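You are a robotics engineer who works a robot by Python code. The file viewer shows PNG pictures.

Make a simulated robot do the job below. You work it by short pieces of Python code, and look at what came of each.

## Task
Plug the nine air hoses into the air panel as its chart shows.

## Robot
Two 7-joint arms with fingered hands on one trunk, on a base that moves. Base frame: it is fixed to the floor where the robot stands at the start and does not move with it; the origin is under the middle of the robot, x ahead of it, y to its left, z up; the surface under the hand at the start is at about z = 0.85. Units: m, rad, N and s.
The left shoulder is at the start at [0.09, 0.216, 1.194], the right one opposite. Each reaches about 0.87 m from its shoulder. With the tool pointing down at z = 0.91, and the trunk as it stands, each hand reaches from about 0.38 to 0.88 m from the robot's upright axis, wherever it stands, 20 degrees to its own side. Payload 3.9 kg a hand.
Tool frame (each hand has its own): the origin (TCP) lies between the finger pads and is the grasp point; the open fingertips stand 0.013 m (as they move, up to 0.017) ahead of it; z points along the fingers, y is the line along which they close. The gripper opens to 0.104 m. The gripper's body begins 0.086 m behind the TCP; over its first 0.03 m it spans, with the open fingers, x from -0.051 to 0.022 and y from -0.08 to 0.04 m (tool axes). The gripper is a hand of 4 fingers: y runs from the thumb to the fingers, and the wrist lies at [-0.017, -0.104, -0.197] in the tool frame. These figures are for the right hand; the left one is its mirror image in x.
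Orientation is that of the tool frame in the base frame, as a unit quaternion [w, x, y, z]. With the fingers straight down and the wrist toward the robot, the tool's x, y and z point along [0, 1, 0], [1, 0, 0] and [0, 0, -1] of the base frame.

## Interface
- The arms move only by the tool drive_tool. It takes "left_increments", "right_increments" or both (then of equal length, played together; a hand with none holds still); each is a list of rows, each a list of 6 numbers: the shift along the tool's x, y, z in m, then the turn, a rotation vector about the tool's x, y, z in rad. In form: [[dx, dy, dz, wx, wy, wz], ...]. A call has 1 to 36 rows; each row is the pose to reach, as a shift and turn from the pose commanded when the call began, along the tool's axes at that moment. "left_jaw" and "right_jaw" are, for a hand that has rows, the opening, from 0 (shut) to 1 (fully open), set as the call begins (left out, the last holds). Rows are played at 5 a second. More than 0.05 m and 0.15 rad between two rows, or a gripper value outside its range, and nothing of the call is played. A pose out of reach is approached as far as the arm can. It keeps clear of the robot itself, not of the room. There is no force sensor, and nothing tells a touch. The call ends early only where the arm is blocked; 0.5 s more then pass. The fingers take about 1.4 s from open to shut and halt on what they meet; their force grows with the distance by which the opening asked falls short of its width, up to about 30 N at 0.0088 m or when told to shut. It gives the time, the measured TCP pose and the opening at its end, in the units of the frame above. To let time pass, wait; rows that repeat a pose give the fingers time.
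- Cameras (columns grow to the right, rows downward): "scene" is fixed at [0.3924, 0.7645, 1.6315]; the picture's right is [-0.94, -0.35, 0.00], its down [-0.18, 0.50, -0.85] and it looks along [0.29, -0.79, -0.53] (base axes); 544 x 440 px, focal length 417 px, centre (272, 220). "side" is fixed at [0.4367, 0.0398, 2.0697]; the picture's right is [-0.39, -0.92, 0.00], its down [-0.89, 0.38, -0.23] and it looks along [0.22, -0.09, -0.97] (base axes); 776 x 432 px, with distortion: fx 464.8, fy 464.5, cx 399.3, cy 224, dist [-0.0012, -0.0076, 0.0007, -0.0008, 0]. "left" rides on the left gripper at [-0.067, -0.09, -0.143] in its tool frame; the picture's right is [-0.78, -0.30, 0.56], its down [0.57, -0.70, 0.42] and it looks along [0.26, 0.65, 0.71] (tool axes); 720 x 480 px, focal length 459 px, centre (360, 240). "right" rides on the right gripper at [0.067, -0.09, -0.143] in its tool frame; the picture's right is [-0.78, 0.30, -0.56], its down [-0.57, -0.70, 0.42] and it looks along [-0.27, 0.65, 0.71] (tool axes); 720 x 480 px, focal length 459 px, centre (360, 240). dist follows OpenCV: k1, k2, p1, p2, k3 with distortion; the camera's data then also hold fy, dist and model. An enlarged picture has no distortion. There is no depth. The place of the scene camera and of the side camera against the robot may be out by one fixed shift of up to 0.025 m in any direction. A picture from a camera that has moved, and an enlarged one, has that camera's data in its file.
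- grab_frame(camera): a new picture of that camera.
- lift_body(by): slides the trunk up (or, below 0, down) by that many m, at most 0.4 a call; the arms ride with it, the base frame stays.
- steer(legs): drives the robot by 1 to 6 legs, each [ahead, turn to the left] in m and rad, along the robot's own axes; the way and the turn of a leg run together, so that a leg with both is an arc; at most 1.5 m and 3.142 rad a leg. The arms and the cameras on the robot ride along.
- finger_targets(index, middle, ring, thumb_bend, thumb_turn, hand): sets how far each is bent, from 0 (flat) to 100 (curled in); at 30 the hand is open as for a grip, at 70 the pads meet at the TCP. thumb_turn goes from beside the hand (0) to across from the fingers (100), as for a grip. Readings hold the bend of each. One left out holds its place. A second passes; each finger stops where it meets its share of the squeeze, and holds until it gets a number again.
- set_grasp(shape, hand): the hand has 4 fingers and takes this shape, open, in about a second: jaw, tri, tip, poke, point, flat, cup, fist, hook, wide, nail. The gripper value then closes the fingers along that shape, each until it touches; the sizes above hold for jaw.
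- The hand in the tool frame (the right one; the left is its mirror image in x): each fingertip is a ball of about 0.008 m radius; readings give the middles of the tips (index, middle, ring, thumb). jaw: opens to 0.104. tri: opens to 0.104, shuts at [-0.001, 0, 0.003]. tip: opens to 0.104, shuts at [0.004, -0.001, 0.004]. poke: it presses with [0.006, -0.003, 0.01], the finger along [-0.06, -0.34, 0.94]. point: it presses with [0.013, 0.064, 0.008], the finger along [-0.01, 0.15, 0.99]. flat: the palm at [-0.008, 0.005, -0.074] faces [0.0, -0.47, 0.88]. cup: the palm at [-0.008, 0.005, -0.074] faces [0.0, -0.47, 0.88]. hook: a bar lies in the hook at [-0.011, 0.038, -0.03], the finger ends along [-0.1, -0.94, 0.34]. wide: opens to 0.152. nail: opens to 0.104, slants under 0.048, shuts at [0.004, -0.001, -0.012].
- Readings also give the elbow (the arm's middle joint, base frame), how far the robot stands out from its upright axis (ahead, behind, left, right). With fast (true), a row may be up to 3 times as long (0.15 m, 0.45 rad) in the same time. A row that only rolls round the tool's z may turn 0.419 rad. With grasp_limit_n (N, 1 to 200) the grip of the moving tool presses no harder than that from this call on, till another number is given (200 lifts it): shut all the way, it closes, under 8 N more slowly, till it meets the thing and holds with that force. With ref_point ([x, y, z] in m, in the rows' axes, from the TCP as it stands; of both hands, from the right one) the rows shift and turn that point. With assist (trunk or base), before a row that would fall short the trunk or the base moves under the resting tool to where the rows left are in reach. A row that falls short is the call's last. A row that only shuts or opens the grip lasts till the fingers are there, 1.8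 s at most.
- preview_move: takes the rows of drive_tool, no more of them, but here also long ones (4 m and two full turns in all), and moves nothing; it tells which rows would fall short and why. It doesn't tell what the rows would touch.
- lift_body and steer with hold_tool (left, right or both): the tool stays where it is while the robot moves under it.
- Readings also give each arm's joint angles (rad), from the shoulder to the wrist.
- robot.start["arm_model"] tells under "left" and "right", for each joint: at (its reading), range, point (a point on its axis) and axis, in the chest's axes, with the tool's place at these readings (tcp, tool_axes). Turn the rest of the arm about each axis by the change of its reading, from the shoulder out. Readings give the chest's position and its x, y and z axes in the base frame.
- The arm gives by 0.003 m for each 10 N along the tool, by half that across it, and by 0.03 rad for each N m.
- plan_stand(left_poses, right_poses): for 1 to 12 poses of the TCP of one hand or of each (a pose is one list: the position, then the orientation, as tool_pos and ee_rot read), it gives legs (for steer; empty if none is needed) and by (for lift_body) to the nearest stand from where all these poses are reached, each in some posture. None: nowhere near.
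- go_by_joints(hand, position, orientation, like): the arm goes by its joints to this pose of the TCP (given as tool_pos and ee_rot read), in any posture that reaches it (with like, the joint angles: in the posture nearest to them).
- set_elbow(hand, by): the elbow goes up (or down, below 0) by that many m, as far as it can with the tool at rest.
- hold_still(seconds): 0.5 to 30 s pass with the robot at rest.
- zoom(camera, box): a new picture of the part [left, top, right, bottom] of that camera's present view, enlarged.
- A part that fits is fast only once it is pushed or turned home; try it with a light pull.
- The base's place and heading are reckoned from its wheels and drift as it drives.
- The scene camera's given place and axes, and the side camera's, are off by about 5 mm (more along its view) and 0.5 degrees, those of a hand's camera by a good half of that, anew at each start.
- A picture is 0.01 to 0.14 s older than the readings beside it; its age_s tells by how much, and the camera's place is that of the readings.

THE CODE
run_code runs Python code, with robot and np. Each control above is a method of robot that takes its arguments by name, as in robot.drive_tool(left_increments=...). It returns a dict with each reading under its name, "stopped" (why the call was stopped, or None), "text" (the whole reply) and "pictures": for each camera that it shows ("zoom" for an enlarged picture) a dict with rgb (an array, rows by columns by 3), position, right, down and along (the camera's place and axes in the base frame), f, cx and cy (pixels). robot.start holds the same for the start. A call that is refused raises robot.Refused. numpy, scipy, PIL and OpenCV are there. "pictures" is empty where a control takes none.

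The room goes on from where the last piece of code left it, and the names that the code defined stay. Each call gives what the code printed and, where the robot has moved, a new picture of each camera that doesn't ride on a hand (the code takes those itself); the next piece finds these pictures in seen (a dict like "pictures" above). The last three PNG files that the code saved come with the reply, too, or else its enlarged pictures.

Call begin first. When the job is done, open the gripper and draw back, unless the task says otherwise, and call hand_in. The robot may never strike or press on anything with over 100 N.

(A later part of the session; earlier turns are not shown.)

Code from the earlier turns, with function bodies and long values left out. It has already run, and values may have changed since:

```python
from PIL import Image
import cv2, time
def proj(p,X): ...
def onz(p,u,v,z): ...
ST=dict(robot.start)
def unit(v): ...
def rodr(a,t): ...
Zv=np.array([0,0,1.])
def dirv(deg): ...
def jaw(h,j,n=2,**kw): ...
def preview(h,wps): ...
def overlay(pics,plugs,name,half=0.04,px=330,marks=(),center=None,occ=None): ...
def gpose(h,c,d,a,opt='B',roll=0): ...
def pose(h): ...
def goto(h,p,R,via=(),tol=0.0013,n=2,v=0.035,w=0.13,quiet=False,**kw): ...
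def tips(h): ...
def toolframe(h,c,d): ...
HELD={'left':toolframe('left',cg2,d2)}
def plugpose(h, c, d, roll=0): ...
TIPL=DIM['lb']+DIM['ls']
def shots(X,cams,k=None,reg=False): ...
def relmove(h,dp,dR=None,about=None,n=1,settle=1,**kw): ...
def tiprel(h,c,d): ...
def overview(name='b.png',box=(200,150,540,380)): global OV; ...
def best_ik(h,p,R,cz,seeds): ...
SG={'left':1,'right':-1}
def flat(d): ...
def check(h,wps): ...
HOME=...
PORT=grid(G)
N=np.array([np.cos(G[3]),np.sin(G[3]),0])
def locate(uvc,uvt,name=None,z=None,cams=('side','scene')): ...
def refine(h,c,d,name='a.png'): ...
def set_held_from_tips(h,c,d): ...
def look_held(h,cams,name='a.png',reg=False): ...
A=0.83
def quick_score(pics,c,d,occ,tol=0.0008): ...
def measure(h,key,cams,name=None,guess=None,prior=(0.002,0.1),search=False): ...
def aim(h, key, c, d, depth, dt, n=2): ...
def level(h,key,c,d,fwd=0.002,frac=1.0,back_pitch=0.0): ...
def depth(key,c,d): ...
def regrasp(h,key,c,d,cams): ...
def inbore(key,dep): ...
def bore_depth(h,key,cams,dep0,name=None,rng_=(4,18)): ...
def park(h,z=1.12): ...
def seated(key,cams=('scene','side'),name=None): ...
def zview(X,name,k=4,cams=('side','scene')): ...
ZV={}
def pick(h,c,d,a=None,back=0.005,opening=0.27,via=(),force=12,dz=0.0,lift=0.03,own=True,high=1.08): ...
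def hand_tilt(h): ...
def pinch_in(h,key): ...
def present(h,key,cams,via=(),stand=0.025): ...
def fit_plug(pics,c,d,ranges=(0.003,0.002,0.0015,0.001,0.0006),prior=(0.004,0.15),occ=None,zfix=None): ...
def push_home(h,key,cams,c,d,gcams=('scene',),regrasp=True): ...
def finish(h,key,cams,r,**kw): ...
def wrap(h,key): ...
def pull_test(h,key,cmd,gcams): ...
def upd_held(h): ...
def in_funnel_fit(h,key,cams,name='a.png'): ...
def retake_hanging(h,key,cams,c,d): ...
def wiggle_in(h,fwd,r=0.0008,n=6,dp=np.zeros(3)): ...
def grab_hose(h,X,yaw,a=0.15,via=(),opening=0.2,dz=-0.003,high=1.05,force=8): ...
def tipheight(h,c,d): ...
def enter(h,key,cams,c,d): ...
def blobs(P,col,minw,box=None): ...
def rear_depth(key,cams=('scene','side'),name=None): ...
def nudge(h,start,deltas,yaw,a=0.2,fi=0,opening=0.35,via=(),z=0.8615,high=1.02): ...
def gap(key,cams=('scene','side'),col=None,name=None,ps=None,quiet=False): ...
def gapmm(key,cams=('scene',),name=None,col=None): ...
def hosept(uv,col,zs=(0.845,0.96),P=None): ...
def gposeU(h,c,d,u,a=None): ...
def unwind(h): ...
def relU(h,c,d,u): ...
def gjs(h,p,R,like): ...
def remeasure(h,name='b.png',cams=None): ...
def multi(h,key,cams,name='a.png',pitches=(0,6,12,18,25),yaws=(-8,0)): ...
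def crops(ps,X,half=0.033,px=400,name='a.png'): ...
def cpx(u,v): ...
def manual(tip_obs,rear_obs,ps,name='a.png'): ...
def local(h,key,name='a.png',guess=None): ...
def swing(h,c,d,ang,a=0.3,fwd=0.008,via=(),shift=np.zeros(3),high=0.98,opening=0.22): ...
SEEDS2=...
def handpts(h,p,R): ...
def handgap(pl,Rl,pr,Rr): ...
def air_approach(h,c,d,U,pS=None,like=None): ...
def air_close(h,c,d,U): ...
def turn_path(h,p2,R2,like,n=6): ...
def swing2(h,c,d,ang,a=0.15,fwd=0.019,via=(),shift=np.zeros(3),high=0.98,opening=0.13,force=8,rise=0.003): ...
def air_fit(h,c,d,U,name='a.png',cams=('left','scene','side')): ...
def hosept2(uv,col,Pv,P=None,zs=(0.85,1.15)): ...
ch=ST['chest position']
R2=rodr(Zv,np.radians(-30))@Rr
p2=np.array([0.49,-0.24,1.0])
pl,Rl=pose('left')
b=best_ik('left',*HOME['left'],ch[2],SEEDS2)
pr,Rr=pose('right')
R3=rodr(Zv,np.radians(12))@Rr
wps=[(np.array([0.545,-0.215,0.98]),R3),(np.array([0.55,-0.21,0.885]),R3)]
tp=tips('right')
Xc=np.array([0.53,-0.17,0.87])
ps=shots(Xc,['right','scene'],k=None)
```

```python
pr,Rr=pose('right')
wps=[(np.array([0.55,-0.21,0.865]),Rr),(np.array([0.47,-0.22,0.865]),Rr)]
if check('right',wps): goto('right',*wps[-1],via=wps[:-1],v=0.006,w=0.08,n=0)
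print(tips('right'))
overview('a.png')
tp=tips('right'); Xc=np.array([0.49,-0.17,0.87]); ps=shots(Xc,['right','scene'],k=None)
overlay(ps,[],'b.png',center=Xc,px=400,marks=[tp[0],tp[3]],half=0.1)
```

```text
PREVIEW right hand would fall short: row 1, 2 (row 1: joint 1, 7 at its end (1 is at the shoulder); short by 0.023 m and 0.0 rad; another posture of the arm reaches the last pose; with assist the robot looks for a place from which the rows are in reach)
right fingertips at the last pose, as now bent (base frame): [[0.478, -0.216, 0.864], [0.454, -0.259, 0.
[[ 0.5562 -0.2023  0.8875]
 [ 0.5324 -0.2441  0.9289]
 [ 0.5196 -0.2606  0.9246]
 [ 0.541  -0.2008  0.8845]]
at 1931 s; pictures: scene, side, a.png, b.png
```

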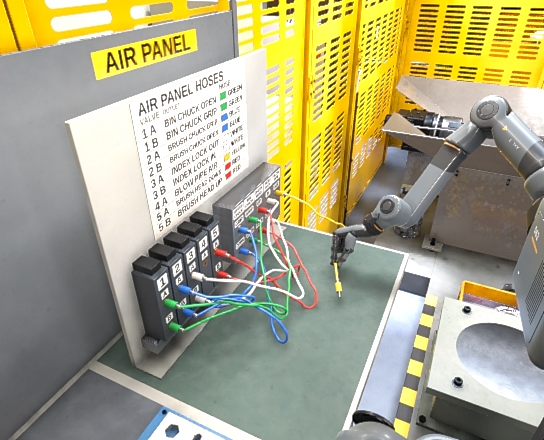

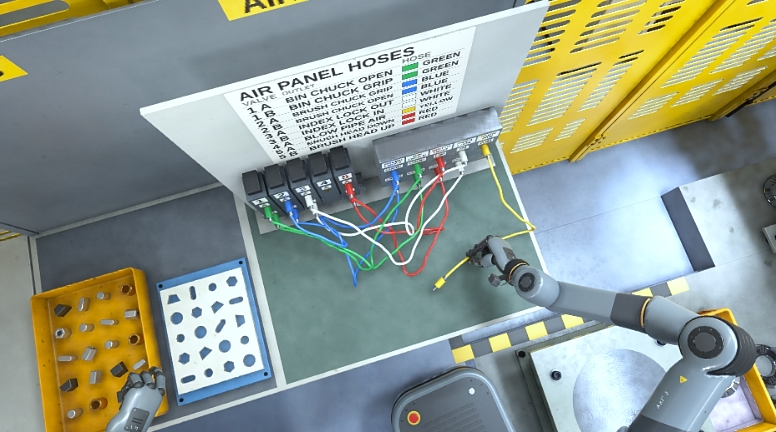

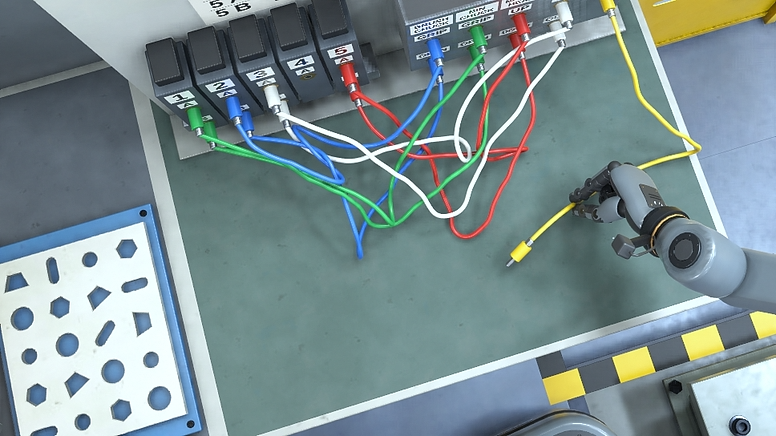

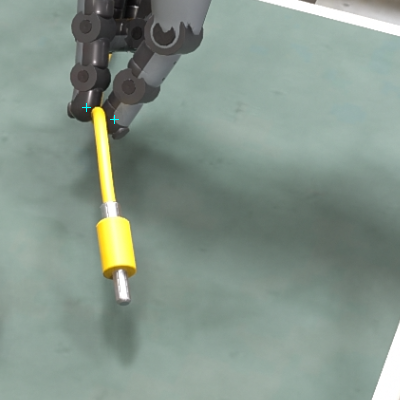

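```python
tp=tips('right'); Xp=(tp[0]+tp[3])/2
okk=[]
for yaw in (-100,-90,-80):
    for a in (-0.45,-0.3,-0.15):
        W=[gpose('right',np.r_[Xp[:2],0.885],dirv(yaw),a),gpose('right',np.r_[Xp[:2],0.864],dirv(yaw),a),gpose('right',np.array([0.47,-0.215,0.864]),dirv(yaw),a)]
        t=preview('right',W); print(yaw,a,t[:110].replace('\n',' '))
Image.new('RGB',(8,8)).save('z.png')
```

```text
-100 -0.45 every row is in reach right fingertips at the last pose, as now bent (base frame): [[0.477, -0.216, 0.863], [0
-100 -0.3 every row is in reach right fingertips at the last pose, as now bent (base frame): [[0.477, -0.216, 0.863], [0
-100 -0.15 right hand would fall short: row 2 (row 2: joint 1, 2 at its end (1 is at the shoulder); short by 0.018 m and 
-90 -0.45 every row is in reach right fingertips at the last pose, as now bent (base frame): [[0.476, -0.215, 0.863], [0
-90 -0.3 every row is in reach right fingertips at the last pose, as now bent (base frame): [[0.476, -0.215, 0.863], [0
-90 -0.15 right hand would fall short: row 2 (row 2: joint 1, 2 at its end (1 is at the shoulder); short by 0.006 m and 
-80 -0.45 right hand would fall short: row 2, 3 (row 2: joint 1 at its end (1 is at the shoulder); short by 0.021 m and 
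-80 -0.3 every row is in reach right fingertips at the last pose, as now bent (base frame): [[0.476, -0.214, 0.863], [0
-80 -0.15 every row is in reach right fingertips at the last pose, as now bent (base frame): [[0.476, -0.214, 0.862], [0
at 1931 s; pictures: scene, side, z.png
```

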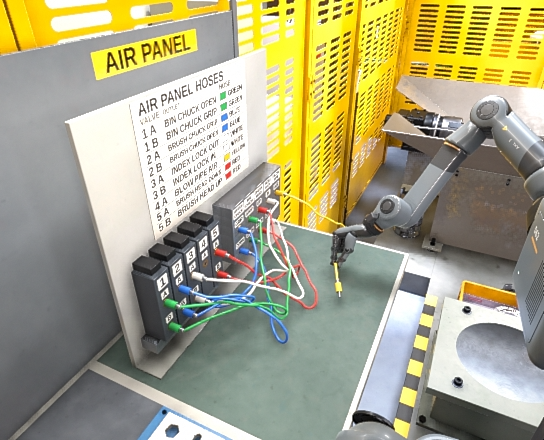

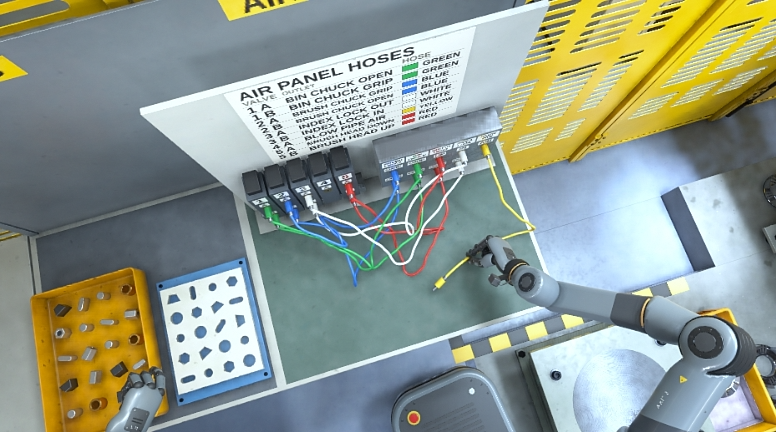

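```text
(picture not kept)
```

```python
yaw,a=-95,-0.35
W=[gpose('right',np.r_[Xp[:2],0.888],dirv(yaw),a),gpose('right',np.r_[Xp[:2],0.866],dirv(yaw),a),gpose('right',np.array([0.47,-0.215,0.866]),dirv(yaw),a)]
if check('right',W): goto('right',*W[-1],via=W[:-1],v=0.005,w=0.04,n=0)
print(tips('right'))
overview('a.png')
tp=tips('right'); Xc=np.array([0.49,-0.17,0.87]); ps=shots(Xc,['right','scene'],k=None)
overlay(ps,[],'b.png',center=Xc,px=400,marks=[tp[0],tp[3]],half=0.1)
```

```text
right at [ 0.4703 -0.2207  0.866 ] err 1.9mm 0.007rad q [-1.066, 2.309, 0.407, 2.311, 0.169, -0.572, 2.585]
[[ 0.4769 -0.2148  0.8647]
 [ 0.4601 -0.2486  0.9157]
 [ 0.4498 -0.2672  0.916 ]
 [ 0.4616 -0.2163  0.8621]]
at 1937 s; pictures: scene, side, a.png, b.png
```

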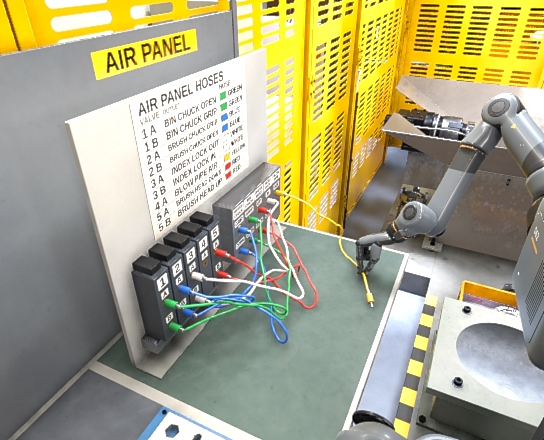

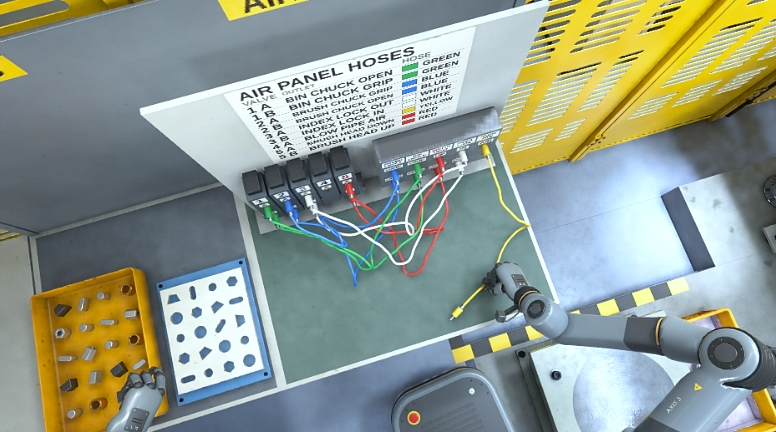

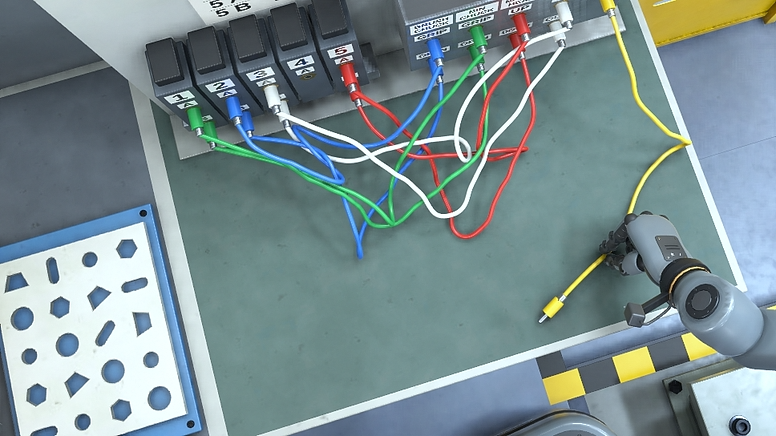

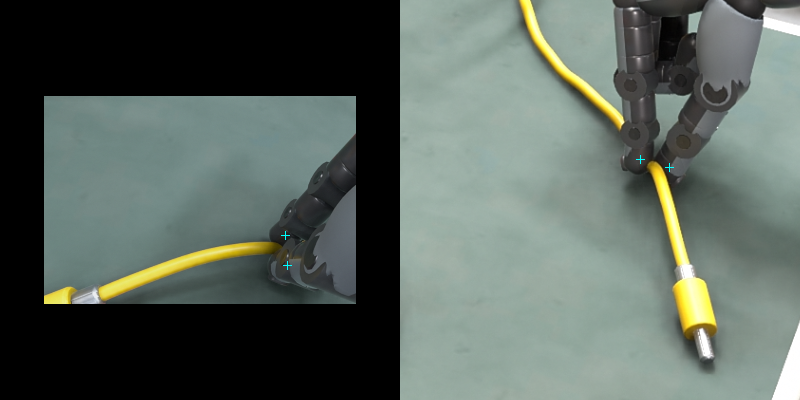

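```python
W=[gpose('right',np.array([0.525,-0.20,0.865]),dirv(-95),-0.35)]
if check('right',W): goto('right',*W[-1],v=0.006,w=0.04,n=0)
jaw('right',0.15,3); jaw('right',0.4,3)
relmove('right',Zv*0.03,n=4); relmove('right',Zv*0.09+np.array([0,-0.02,0]),n=5)
overview('a.png')
```

```text
right at [ 0.5235 -0.2048  0.8654] err 1.3mm 0.006rad q [-1.11, 2.505, 0.506, 2.138, 0.302, -0.492, 2.63]
at 1945 s; pictures: scene, side, a.png
```

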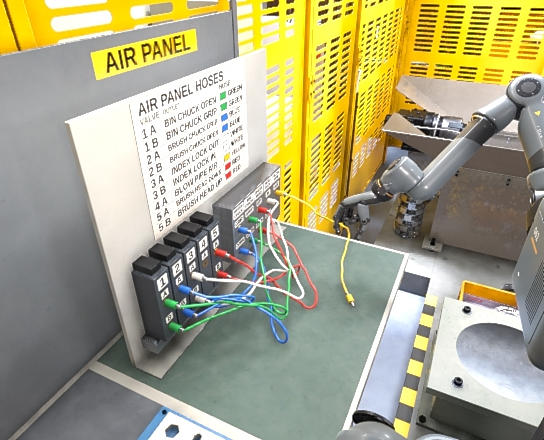

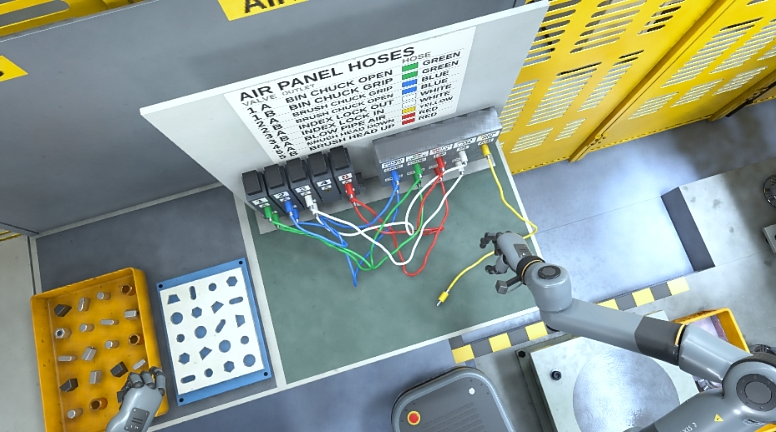

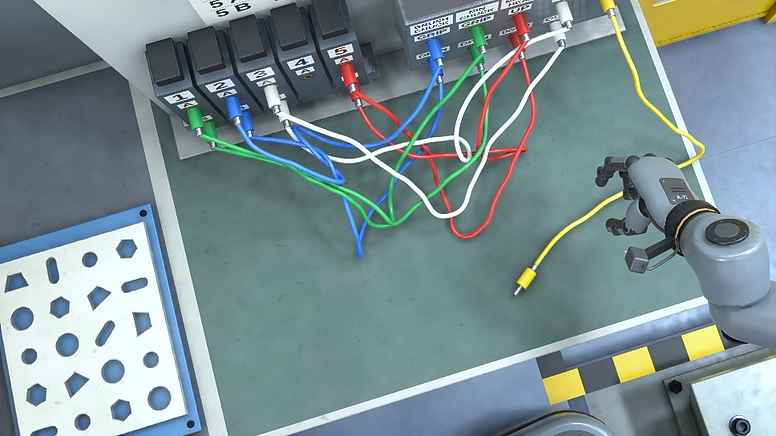

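```python
relmove('right',Zv*0.15,n=6); print(ST['right_joint angles'])
b=best_ik('right',*HOME['right'],ch[2],SEEDS2); print(b)
print(gjs('right',*HOME['right'],b[1]))
overview('a.png')
```

```text
[-0.024, 2.272, 0.328, 2.269, 1.763, -0.829, 1.478]
(np.float64(0.49), array([ 0. ,  1.3,  0.6,  2. ,  1.6, -1.2, -1. ]))
gjs [-0.01  1.32  0.56  2.03  1.57 -1.19 -1.03] xmax 0.550 zmin 1.137 y -0.45 -0.23
right gj None [0.55, -0.4513, 1.1503] [-0.152, 1.44, 0.616, 2.016, 1.662, -1.07, -1.042]
True
at 1950 s; pictures: scene, side, a.png
```

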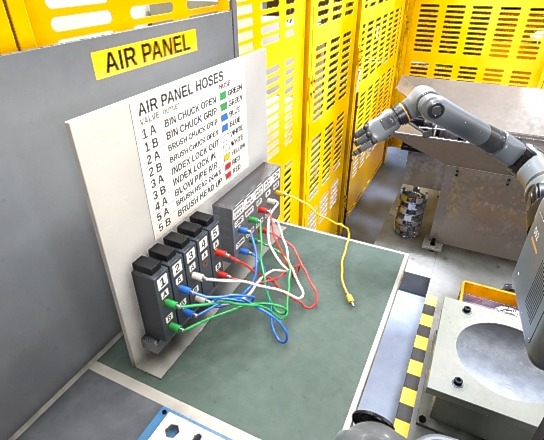

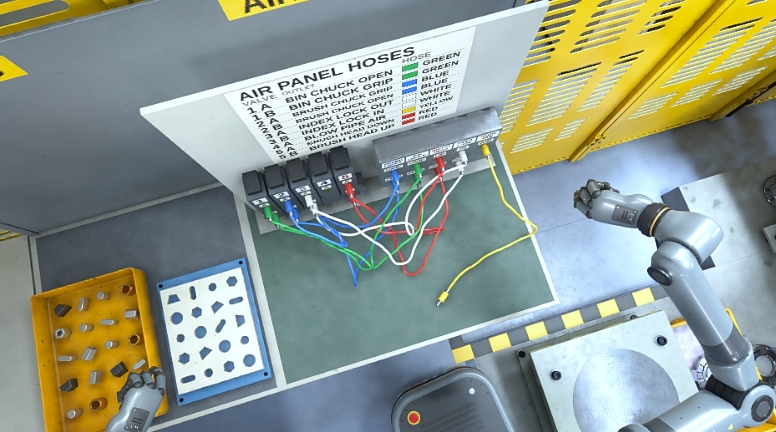

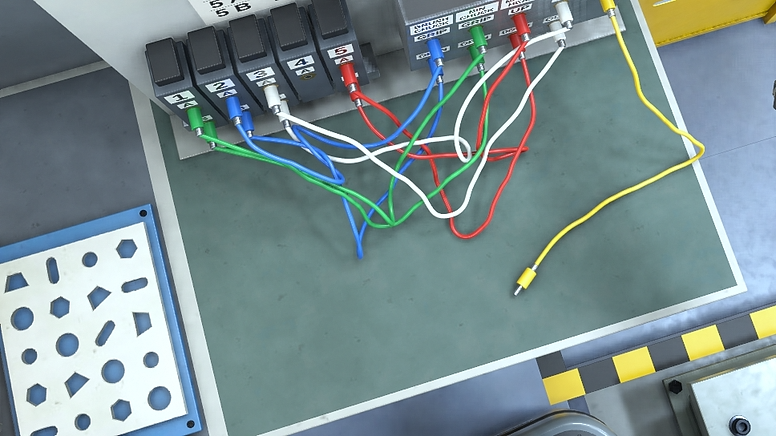

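```python
c,d=locate((526,278),(516,293),'a.png')
yw=np.degrees(np.arctan2(d[1],d[0]))
for h in ('left','right'):
  for y_ in (yw,yw-40,yw-80):
    for a_ in (0.0,0.15):
        print(h,round(y_),a_,best_ik(h,*gpose(h,c+flat(d)*0.019,dirv(y_),a_),ch[2],SEEDS2))
```

```text
plug [ 0.4844 -0.0984  0.8587] yaw 119 pitch 2 [(38, 0.1), (41, 0.1)]
left 119 0.0 (np.float64(0.06), array([ 1.4,  0.3, -1.5,  1.8,  0.9, -1.9,  2.6]))
left 119 0.15 (np.float64(0.18), array([ 1.6,  0.2, -1.7,  1.7,  1.2, -1.8,  2.5]))
left 79 0.0 (np.float64(0.32), array([ 0.3, -0.1, -0.9,  1.8, -0.4, -1.7,  1. ]))
left 79 0.15 (np.float64(0.24), array([ 0.3, -0.2, -0.9,  1.7, -0.6, -1.7,  0.9]))
left 39 0.0 (np.float64(0.47), array([ 0.5,  0.4, -1. ,  2. ,  0.3, -1.4,  0.7]))
left 39 0.15 (np.float64(0.5), array([ 0.5,  0.3, -1. ,  2. ,  0.1, -1.4,  0.6]))
right 119 0.0 (np.float64(0.27), array([ 1.5,  0.6, -1.8,  1.2, -1. ,  1.7,  0.5]))
right 119 0.15 (np.float64(0.25), array([ 1.5,  0.6, -1.7,  1.1, -0.9,  1.8,  0.4]))
right 79 0.0 (np.float64(0.5), array([ 1.3,  0.8, -1.6,  1.3, -0.9,  1.5,  1. ]))
right 79 0.15 (np.float64(0.55), array([ 1.3,  0.9, -1.5,  1.3, -0.9,  1.5,  0.9]))
right 39 0.0 (np.float64(0.95), array([ 1.2,  1. , -1.5,  1.5, -0.8,  1.1,  1.5]))
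right 39 0.15 (np.float64(0.9), array([ 1. ,  1.1, -1.2,  1.6, -1. ,  1. ,  1.5]))
at 1950 s; pictures: a.png
```

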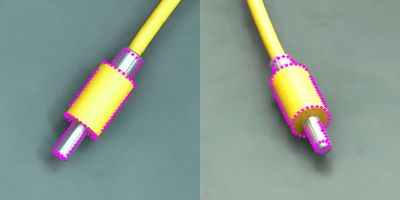

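```python
p_,R_=gpose('right',np.array([0.50,-0.15,1.10]),dirv(70),0.2)
b=best_ik('right',p_,R_,ch[2],SEEDS2+[[1.3,0.9,-1.5,1.3,-0.9,1.5,0.9]]); print(b)
if gjs('right',p_,R_,b[1]):
    print(swing2('right',c,d,-75,shift=np.array([0.005,0.0,0])))
overview('a.png')
```

```text
(np.float64(0.27), array([ 1.6,  1.2, -1.4,  1.4, -0.6,  1.7,  1.1]))
gjs [ 1.57  1.16 -1.44  1.35 -0.59  1.74  1.12] xmax 0.703 zmin 1.104 y -0.46 -0.08
unsafe
at 1950 s; pictures: a.png
```

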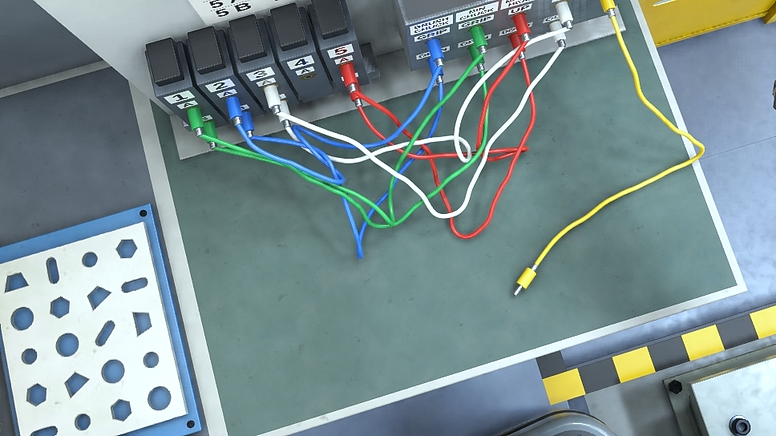

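```python
p_,R_=gpose('right',np.array([0.46,-0.22,1.09]),dirv(50),0.5)
b=best_ik('right',p_,R_,ch[2],[[1.3,0.9,-1.5,1.3,-0.9,1.5,0.9],[0.6,1.0,-1.0,1.7,-0.7,0.7,0.7]]); print(b)
if gjs('right',p_,R_,b[1]):
    print(swing2('right',c,d,-75,shift=np.array([0.005,0.0,0])))
overview('a.png')
```

```text
(np.float64(0.61), array([ 1. ,  1.7, -1. ,  1.8, -0.5,  1.4,  1. ]))
gjs [ 1.01  1.67 -1.    1.77 -0.46  1.39  1.03] xmax 0.663 zmin 1.095 y -0.45 -0.18
right gj None [0.4609, -0.2194, 1.0956] [1.002, 1.679, -0.991, 1.773, -0.452, 1.388, 1.026]
index [17.7 13.5  0.2] thumb [ 19.  -14.9   0.1] middle [24.4 -9.6 51.7]
index [15.   5.1  1. ] thumb [ 18.3 -12.2   1.3] middle [21.6 -9.5 56.7]
right at [ 0.5291 -0.085   0.8633] err 3.9mm 0.009rad q [1.23, 0.983, -1.531, 1.36, -0.719, 1.098, 1.285]
True
at 1970 s; pictures: scene, side, b.png, a.png
```

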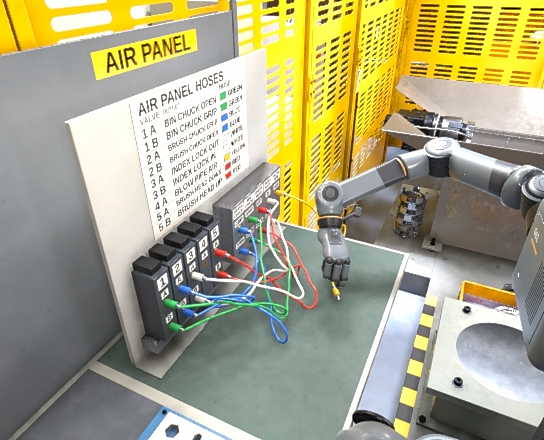

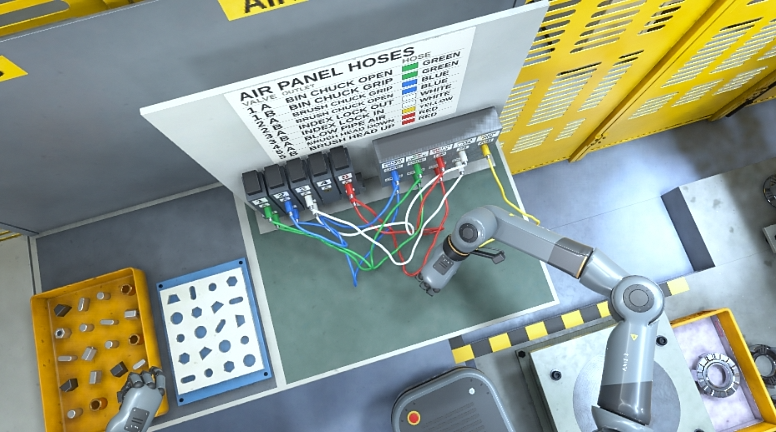

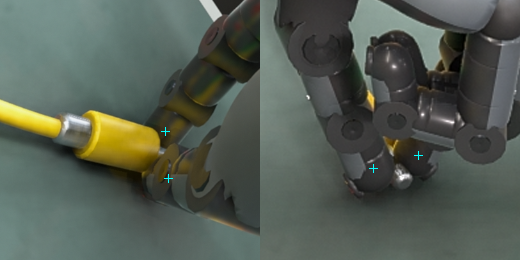

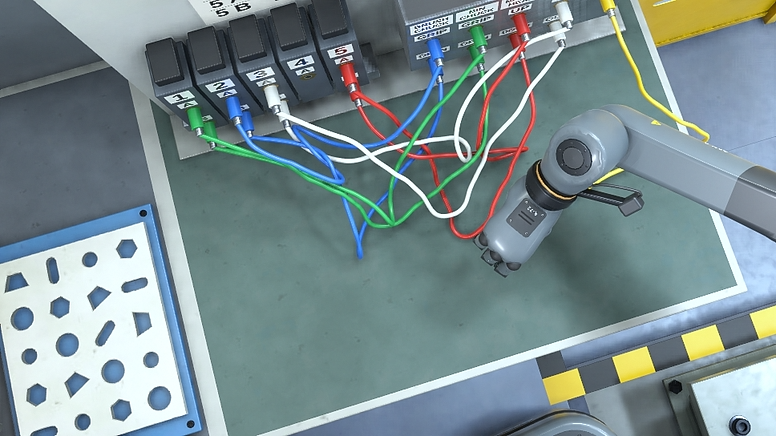

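```python
p_,R_=gpose('right',np.array([0.46,-0.25,1.06]),dirv(50),0.6)
relmove('right',Zv*0.08,n=4)
if check('right',[(p_,R_)]): goto('right',p_,R_,n=0,quiet=True)
overview('a.png')
```

```text
right at [ 0.4644 -0.2477  1.0622] err 4.2mm 0.003rad q [1.07, 1.773, -1.25, 1.785, -0.332, 1.339, 0.738]
at 1973 s; pictures: scene, side, a.png
```

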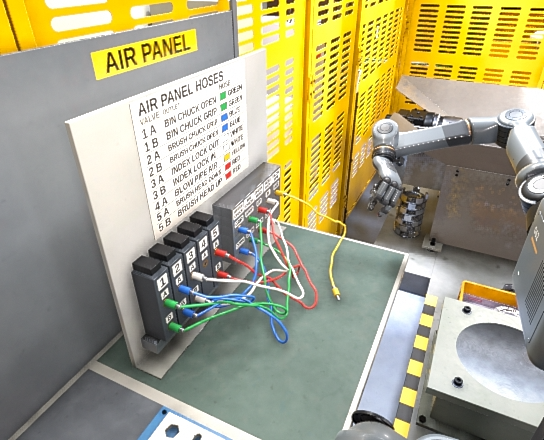

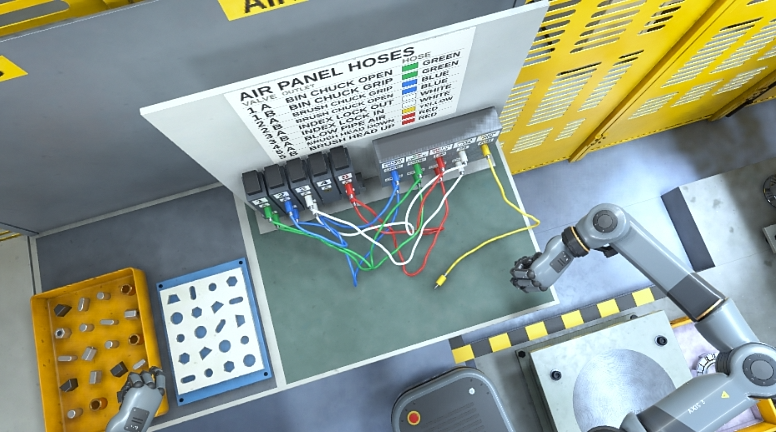

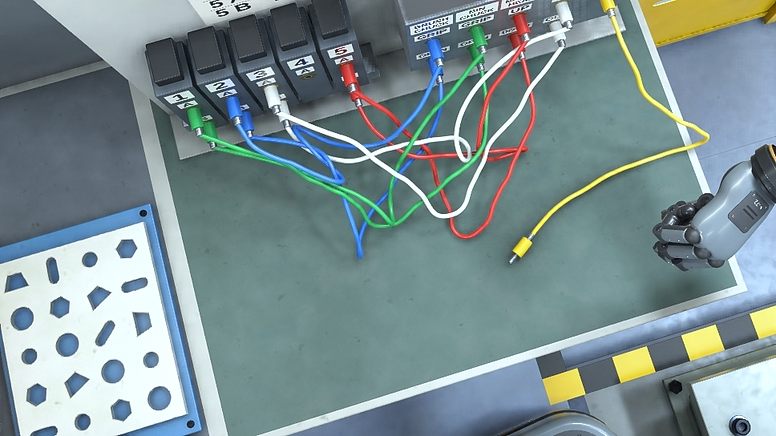

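```python
c,d=locate((522,247),(512,262),'a.png')
sd={'right':[[1.2,0.6,-1.5,0.9,-0.6,1.8,0.0],[1.5,0.9,-1.7,1.1,-0.9,1.8,0.2],[0.5,1.2,-0.5,1.2,-1.0,1.8,0.5]],'left':[[1.6,0.0,-1.9,1.3,1.1,-1.9,1.9],[0.6,-0.2,-1.0,1.2,-0.8,-1.8,0.7],[1.6,0.2,-1.7,1.7,-2.0,1.8,-0.6]]}
for h in ('right','left'):
  for cz_ in (1.06,1.16,1.26):
    for xy in [(0.44,-0.2),(0.44,-0.1),(0.44,0.03),(0.52,-0.1)]:
        row=[]
        for yaw,a_ in ((105,0.83),(118,0.83),(118,0.7)):
            b=best_ik(h,*gpose(h,np.r_[xy,0.8588],dirv(yaw),a_),cz_,sd[h]); row.append(None if b is None else (float(b[0]),b[1].tolist()) if yaw==118 and a_==0.7 else float(b[0]))
        print(h,cz_,xy,row)
print([ (j['range']) for j in robot.start['arm_model']['right']['joints']] if 'joints' in robot.start['arm_model']['right'] else robot.start['arm_model']['right'])
```

```text
plug [ 0.526  -0.1111  0.8589] yaw 116 pitch -1 [(38, 0.1), (49, 0.1)]
right 1.06 (0.44, -0.2) [0.07, None, None]
right 1.06 (0.44, -0.1) [0.23, 0.06, (0.1, [1.4, 0.9, -1.6, 1.3, -0.6, 1.9, 0.2])]
right 1.06 (0.44, 0.03) [0.38, 0.17, (0.2, [1.4, 0.6, -1.5, 1.1, -0.6, 1.8, 0.3])]
right 1.06 (0.52, -0.1) [0.02, None, None]
right 1.16 (0.44, -0.2) [0.13, None, (0.08, [1.2, 1.0, -1.7, 1.1, -0.8, 1.9, -0.2])]
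right 1.16 (0.44, -0.1) [0.27, 0.11, (0.17, [1.2, 0.8, -1.6, 1.1, -0.7, 1.8, 0.0])]
right 1.16 (0.44, 0.03) [0.4, 0.19, (0.24, [1.3, 0.5, -1.6, 1.0, -0.7, 1.8, 0.2])]
right 1.16 (0.52, -0.1) [0.03, None, None]
right 1.26 (0.44, -0.2) [0.15, 0.02, (0.12, [1.1, 0.8, -1.7, 0.9, -0.9, 1.9, -0.3])]
right 1.26 (0.44, -0.1) [0.27, 0.1, (0.19, [1.1, 0.6, -1.6, 0.9, -0.8, 1.8, -0.1])]
right 1.26 (0.44, 0.03) [0.36, 0.12, (0.21, [1.1, 0.3, -1.6, 0.6, -0.8, 1.8, -0.0])]
right 1.26 (0.52, -0.1) [None, None, None]
left 1.06 (0.44, -0.2) [None, None, None]
left 1.06 (0.44, -0.1) [0.03, None, (0.02, [2.1, -0.2, -1.9, 1.2, 1.9, -2.0, 2.0])]
left 1.06 (0.44, 0.03) [0.2, 0.1, (0.18, [2.2, 0.2, -2.0, 1.8, 1.9, -1.8, 2.2])]
left 1.06 (0.52, -0.1) [0.04, None, None]
left 1.16 (0.44, -0.2) [None, None, None]
left 1.16 (0.44, -0.1) [0.02, None, None]
left 1.16 (0.44, 0.03) [0.23, 0.12, (0.21, [1.9, 0.1, -2.1, 1.3, -1.5, 1.8, -1.2])]
left 1.16 (0.52, -0.1) [None, None, None]
left 1.26 (0.44, -0.2) [None, None, None]
left 1.26 (0.44, -0.1) [None, None, None]
left 1.26 (0.44, 0.03) [0.21, 0.11, (0.21, [1.6, -0.0, -2.1, 1.1, -1.7, 1.8, -1.2])]
left 1.26 (0.52, -0.1) [None, None, None]
{'at': [2.06333, 1.31284, -0.87092, 1.30935, -1.57062, 2.00992, -2.64243], 'range': [[-1.15192, 2.96706], [-0.40143, 2.56563], [-2.56563, 2.56563], [0.03491, 2.51327], [-2.86234, 2.86234], [-2.00713, 2.00713], [-3.00197, 3.00197]], 'point': [[0.0698, -0.1535, 0.0001], [0.0879, -0.2141, 0.029], [0.1283, -0.278, 0.0715], [0.2307, -0.4078, 0.192], [0.2834, -0.3868, 0.2898], [0.3476, -0.2324, 0.4616], [0.3808, -0.2324, 0.4177]], 'axis': [[-0.0001, -0.9553, 0.2955], [0.473, -0.2604, -0.8417], [0.4664, -0.7365, 0.4899], [-0.8433, -0.2029, 0.4977], [0.3787, 0.4329, 0.818], [-0.3815, 0.8783, -0.2882], [0.6022, -0.0003, -0.7983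]], 'slides': [False, False, False, False, False, False, False], 'tcp': [0.4522, -0.2156, 0.2652], 'tool_axes': [[0.0007, 1.0, 0.0001], [1.0, -0.0007, 0.0005], [0.0005, 0.0001, -1.0]]}
at 1973 s; pictures: a.png
```

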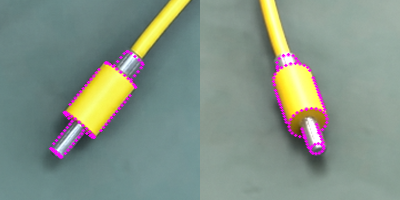

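```python
print(swing2('right',c,d,-20,shift=np.array([-0.088,0.03,0]),via=[gpose('right',np.array([0.49,-0.15,1.0]),dirv(85),0.2)],high=0.95))
p_,R_=gpose('right',np.array([0.44,-0.22,1.02]),dirv(70),0.6)
relmove('right',Zv*0.05,n=4)
if check('right',[(p_,R_)]): goto('right',p_,R_,n=0,quiet=True)
overview('a.png')
```

```text
index [22.5 14.8  1.4] thumb [ 21.  -15.6   1.5] middle [26.9 -9.9 52.5]
index [19.5  4.7 -0.1] thumb [ 23.  -11.4   0.3] middle [ 26.  -10.2  58.1]
True
at 1992 s; pictures: scene, side, b.png, a.png
```

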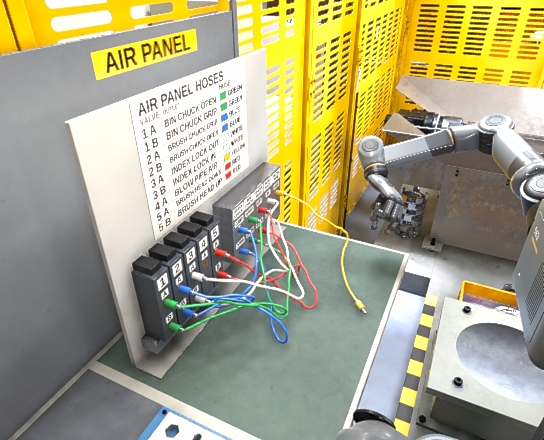

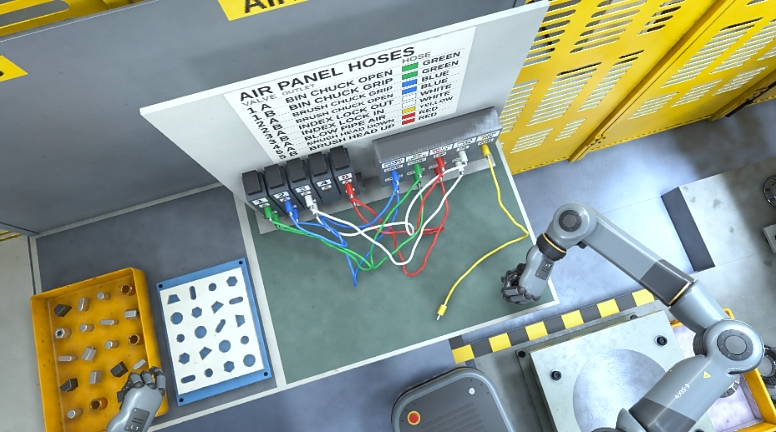

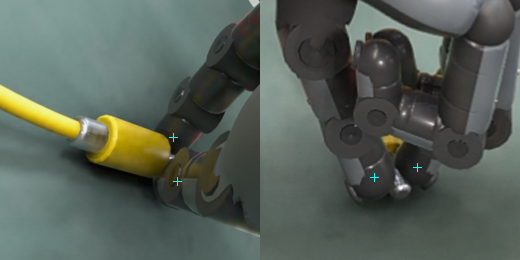

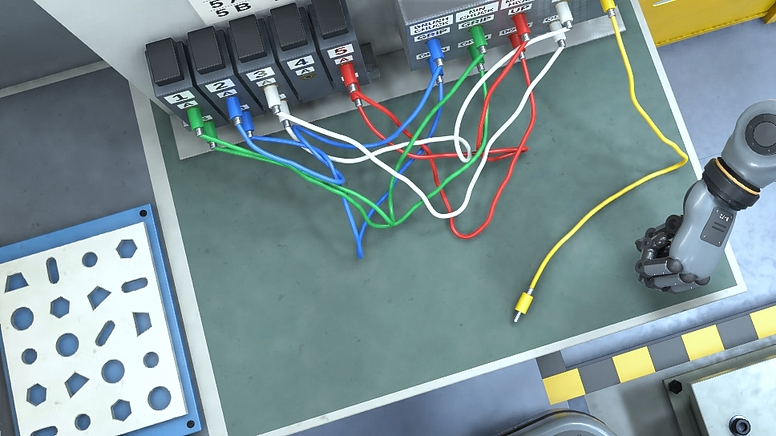

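```python
c,d=locate((524,303),(516,320),'a.png')
for yaw in (105,112,118,124,130):
    row=[]
    for a_ in (0.83,0.75,0.68,0.6):
        b=best_ik('right',*gpose('right',c-dirv(yaw)*0.005,dirv(yaw),a_),ST['chest position'][2],sd['right']); row.append(None if b is None else float(b[0]))
    print(yaw,row)
```

```text
plug [ 0.455  -0.0817  0.8592] yaw 130 pitch -3 [(46, 0.1), (38, 0.1)]
105 [0.25, 0.28, 0.3, 0.32]
112 [0.15, 0.19, 0.21, 0.24]
118 [0.08, 0.12, 0.15, 0.18]
124 [None, 0.05, 0.09, 0.12]
130 [None, None, 0.03, 0.07]
at 1992 s; pictures: a.png
```

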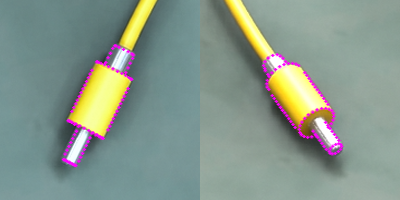

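```python
for roll in (-0.12,0,0.12):
    row=[]
    for yaw,a_,dz in ((123,0.75,0),(123,0.75,0.02),(123,0.75,0.04),(120,0.8,0),(120,0.8,0.03)):
        b=best_ik('right',*gpose('right',c-dirv(yaw)*0.005+Zv*dz,dirv(yaw),a_,'B',roll),ST['chest position'][2],sd['right']); row.append(None if b is None else float(b[0]))
    print(roll,row)
print(SG)
for yaw,a_ in ((120,0.8),(122,0.78),(124,0.75),(126,0.72),(128,0.7)):
    cc=c-flat(d)*0.005
    W=[gpose('right',cc+np.array([0,-0.04,0.12]),dirv(95),a_),gpose('right',cc+Zv*0.05,dirv(yaw-8),a_),gpose('right',cc+Zv*0.025,dirv(yaw),a_),gpose('right',cc,dirv(yaw),a_)]
    print(yaw,a_,preview('right',W)[:150].replace('\n',' '))
Image.new('RGB',(8,8)).save('z.png')
```

```text
-0.12 [0.17, 0.16, 0.14, 0.17, 0.16]
0 [0.06, 0.05, 0.04, 0.07, 0.06]
0.12 [None, None, None, None, None]
{'left': 1, 'right': -1}
120 0.8 every row is in reach right fingertips at the last pose, as now bent (base frame): [[0.44, -0.095, 0.861], [0.478, -0.104, 0.904], [0.482, -0.094, 0.9
122 0.78 every row is in reach right fingertips at the last pose, as now bent (base frame): [[0.441, -0.096, 0.861], [0.478, -0.103, 0.904], [0.481, -0.092, 0.
124 0.75 every row is in reach right fingertips at the last pose, as now bent (base frame): [[0.441, -0.096, 0.861], [0.478, -0.101, 0.905], [0.48, -0.09, 0.92
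126 0.72 every row is in reach right fingertips at the last pose, as now bent (base frame): [[0.441, -0.097, 0.861], [0.477, -0.099, 0.906], [0.479, -0.087, 0.
128 0.7 every row is in reach right fingertips at the last pose, as now bent (base frame): [[0.442, -0.097, 0.861], [0.477, -0.097, 0.906], [0.479, -0.086, 0.
at 1992 s; pictures: scene, side, z.png
```

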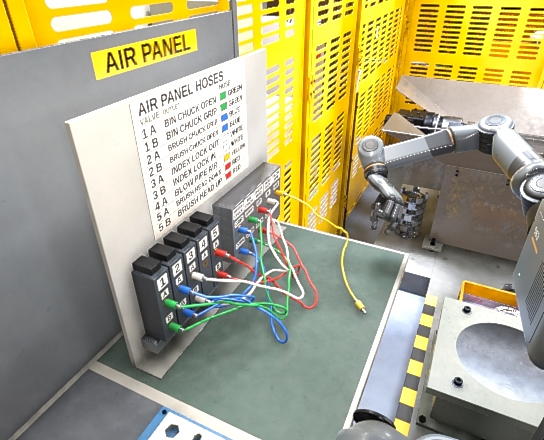

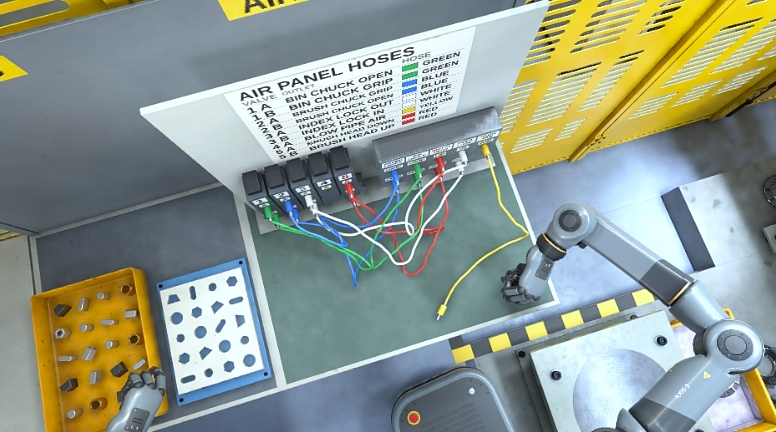

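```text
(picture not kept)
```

```python
pP,RP=gpose('right',c-dirv(127)*0.005,dirv(127),0.8,'B',-0.06)
print(best_ik('right',pP,RP,ST['chest position'][2],sd['right']))
HP,HRd=handpts('right',pP,RP); print(np.round(HP[9:],3))
zview(np.array([0.62,-0.14,0.9]),'a.png',k=4)
im=np.array(Image.open('a.png')); off=0
for cam in ('side','scene'):
    P=ZV[cam]
    for X_,r_ in zip(HP,HRd):
        uv=proj(P,X_); rr=r_*P['f']/((X_-P['position'])@P['along']); cv2.circle(im,(int(uv[0])+off,int(uv[1])),int(rr),(255,0,255),1)
    off+=776
Image.fromarray(im).save('a.png')
```

```text
(np.float64(0.04), array([ 1.3,  0.6, -1.7,  0.9, -0.7,  2. , -0.2]))
[[ 0.511 -0.133  0.949]
 [ 0.548 -0.126  0.954]
 [ 0.595 -0.13   0.978]
 [ 0.63  -0.137  0.996]
 [ 0.614 -0.17   0.902]
 [ 0.606 -0.154  0.937]]
at 1992 s; pictures: a.png
```

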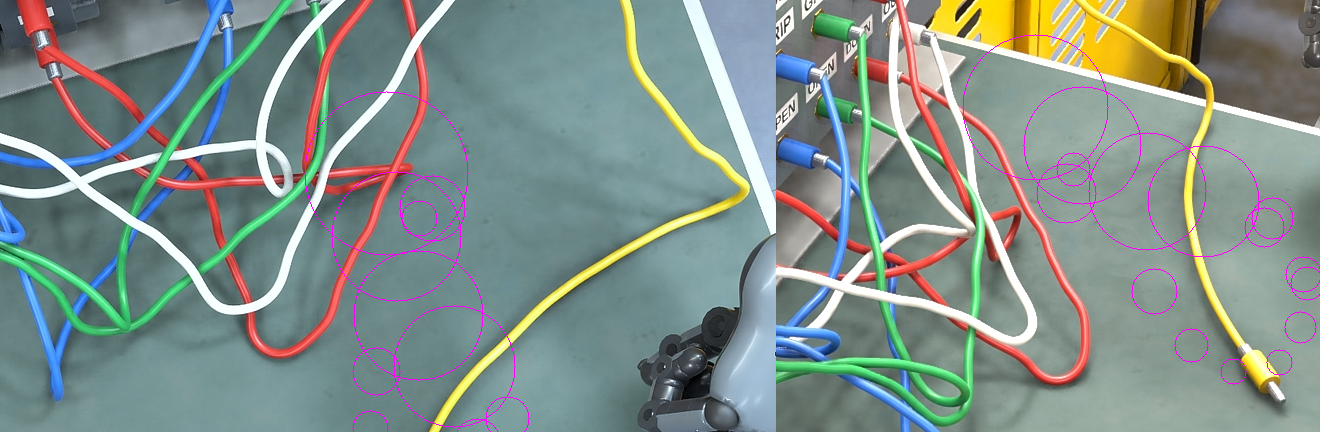

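```python
h='right'; YW,AA,RO=125,0.78,-0.06
cc=c-flat(d)*0.005
W=[gpose(h,cc+np.array([-0.01,-0.04,0.13]),dirv(95),AA),gpose(h,cc+Zv*0.07,dirv(YW-8),AA,'B',RO),gpose(h,cc+Zv*0.035,dirv(YW),AA,'B',RO)]
if check(h,W+[gpose(h,cc,dirv(YW),AA,'B',RO)]):
    jaw(h,0.27,2,grasp_limit_n=10); goto(h,*W[-1],via=W[:-1],v=0.015,w=0.09)
    r=refine(h,c,d); print(r, ST['chest position'])
```

```text
right at [ 0.4573 -0.086   0.9   ] err 1.4mm 0.004rad q [1.278, 0.714, -1.564, 1.03, -0.737, 1.979, -0.101]
own cam: shift [-1.2 -0.4  0.5] dyaw 0.2 [(43, 0.0)]
(array([ 0.4538, -0.082 ,  0.8597]), array([-0.6406,  0.7665, -0.0462])) [-0.0005, -0.0021, 1.1611]
at 1998 s; pictures: scene, side, a.png
```

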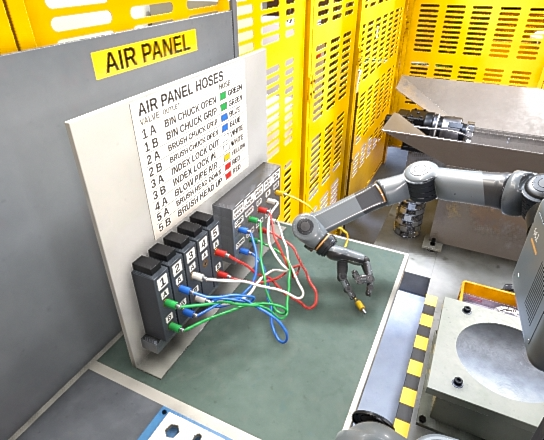

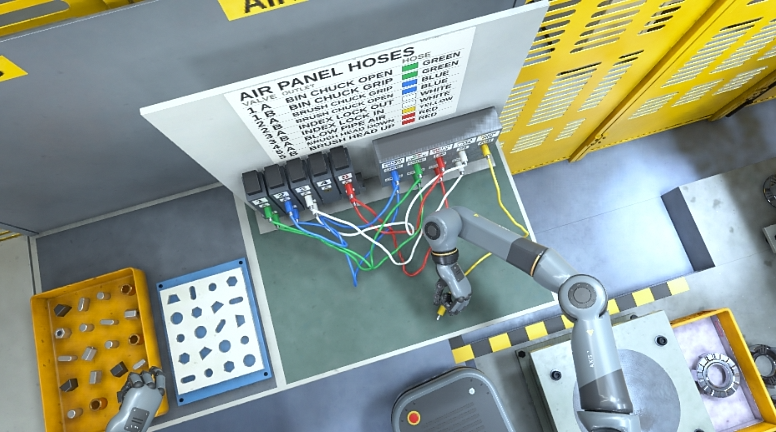

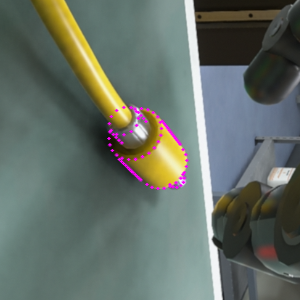

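```python
c=c+(r[0]-c)*np.array([0.6,0.6,0.3]); dh=flat(d)
p,R=gpose(h,c-dh*0.005,dirv(YW),AA,'B',RO*0.6)
if check(h,[(p+Zv*0.016,R),(p,R)]):
    goto(h,p+Zv*0.016,R,v=0.012,quiet=True,n=2)
    goto(h,p+Zv*0.007,R,v=0.005,quiet=True,n=0)
    jaw(h,0.18,3); tiprel(h,c,dh)
    goto(h,p,R,v=0.004,quiet=True,n=0); tiprel(h,c,dh)
    jaw(h,0.0,4,grasp_limit_n=14); tiprel(h,c,dh)
    set_held_from_tips(h,c,unit(d))
    relmove(h,Zv*0.03,rodr(Zv,0)@np.array([0,0,-0.15]),about=c,n=4)
    c1,d1=look_held(h,[h,'side','scene'],'b.png'); print(c1,d1,ST[h+'_joint angles'])
```

```text
index [-2.5 16.9  6.9] thumb [ -5.8 -18.3   7.2] middle [-29.7  -6.5  51.6]
index [-4.8 18.4  0. ] thumb [ -7.  -16.4  -0.1] middle [-32.   -4.8  44.8]
index [-5.2 16.2 -0.3] thumb [-5.3 -9.   3.8] middle [-35.7  -4.   49.4]
held: shift [ 1.2 -0.2 -1.4] turn 1.2 [(25, 0.1), (20, 0.2), (24, 0.2)] 0.0114
index [-4.5 13.5  0.9] thumb [ -4.3 -13.9   1.9] middle [-39.3  -5.2  53.2]
[ 0.4514 -0.0832  0.8893] [-0.5049  0.8627 -0.0265] [1.23, 0.787, -1.55, 1.11, -0.675, 1.876, -0.002]
at 2005 s; pictures: scene, side, b.png
```

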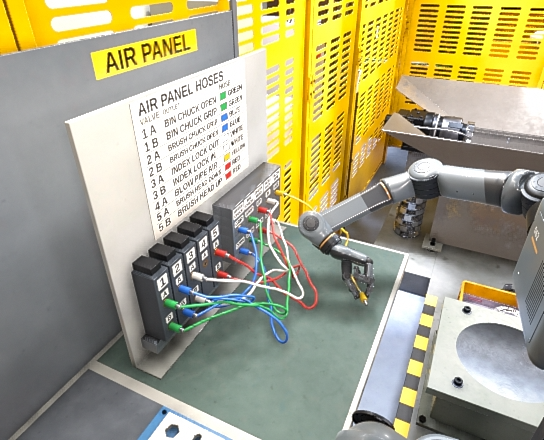

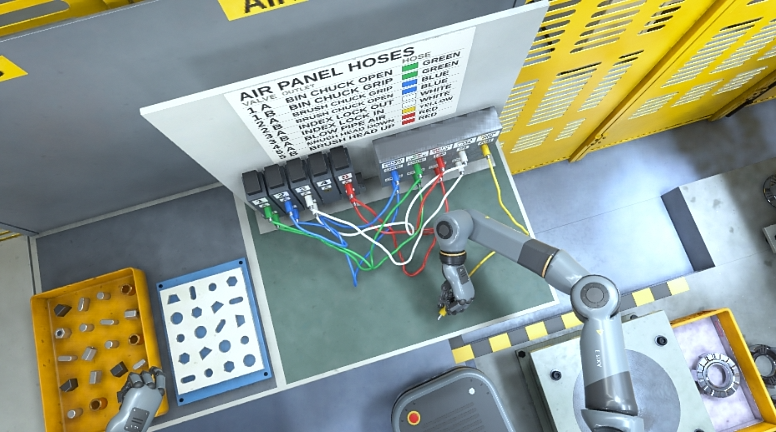

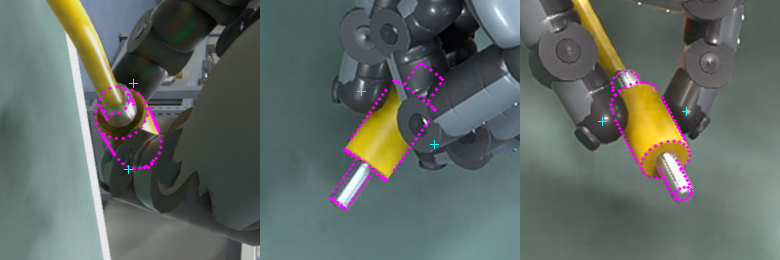

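```python
HELD[h]=toolframe(h,c1,d1)
W=[plugpose(h,np.array([0.455,-0.09,0.94]),dirv(100)),plugpose(h,np.array([0.48,-0.10,1.0]),dirv(75)),plugpose(h,np.array([0.53,-0.09,1.07]),dirv(50))]
W2=[plugpose(h,np.array([0.59,-0.04,1.10]),dirv(25)),plugpose(h,np.array([0.68,0.04,1.09]),N),plugpose(h,PORT['4A']-N*(TIPL+0.05)+Zv*0.03,N),plugpose(h,PORT['4A']-N*(TIPL+0.025),N),plugpose(h,PORT['4A']-N*(TIPL-0.022),N)]
print(check(h,W+W2))
if check(h,W):
    goto(h,*W[-1],via=W[:-1],v=0.015,w=0.08,n=0)
    c1,d1=look_held(h,[h,'side','scene'],'b.png'); print(c1,d1)
overview('a.png')
```

```text
True
right at [ 0.5286 -0.0934  1.0749] err 2.0mm 0.004rad q [1.223, 1.461, -1.304, 1.829, -0.295, 0.904, 0.803]
held: shift [0.8 0.8 0. ] turn 5.2 [(20, 1.7), (25, 0.1), (41, 0.4)] 0.0115
index [-4.7 13.8  1.6] thumb [ -6.3 -13.5   1.7] middle [-37.6  -4.2  55.3]
[ 0.5316 -0.088   1.0687] [0.5885 0.8066 0.0559]
at 2009 s; pictures: scene, side, b.png, a.png
```

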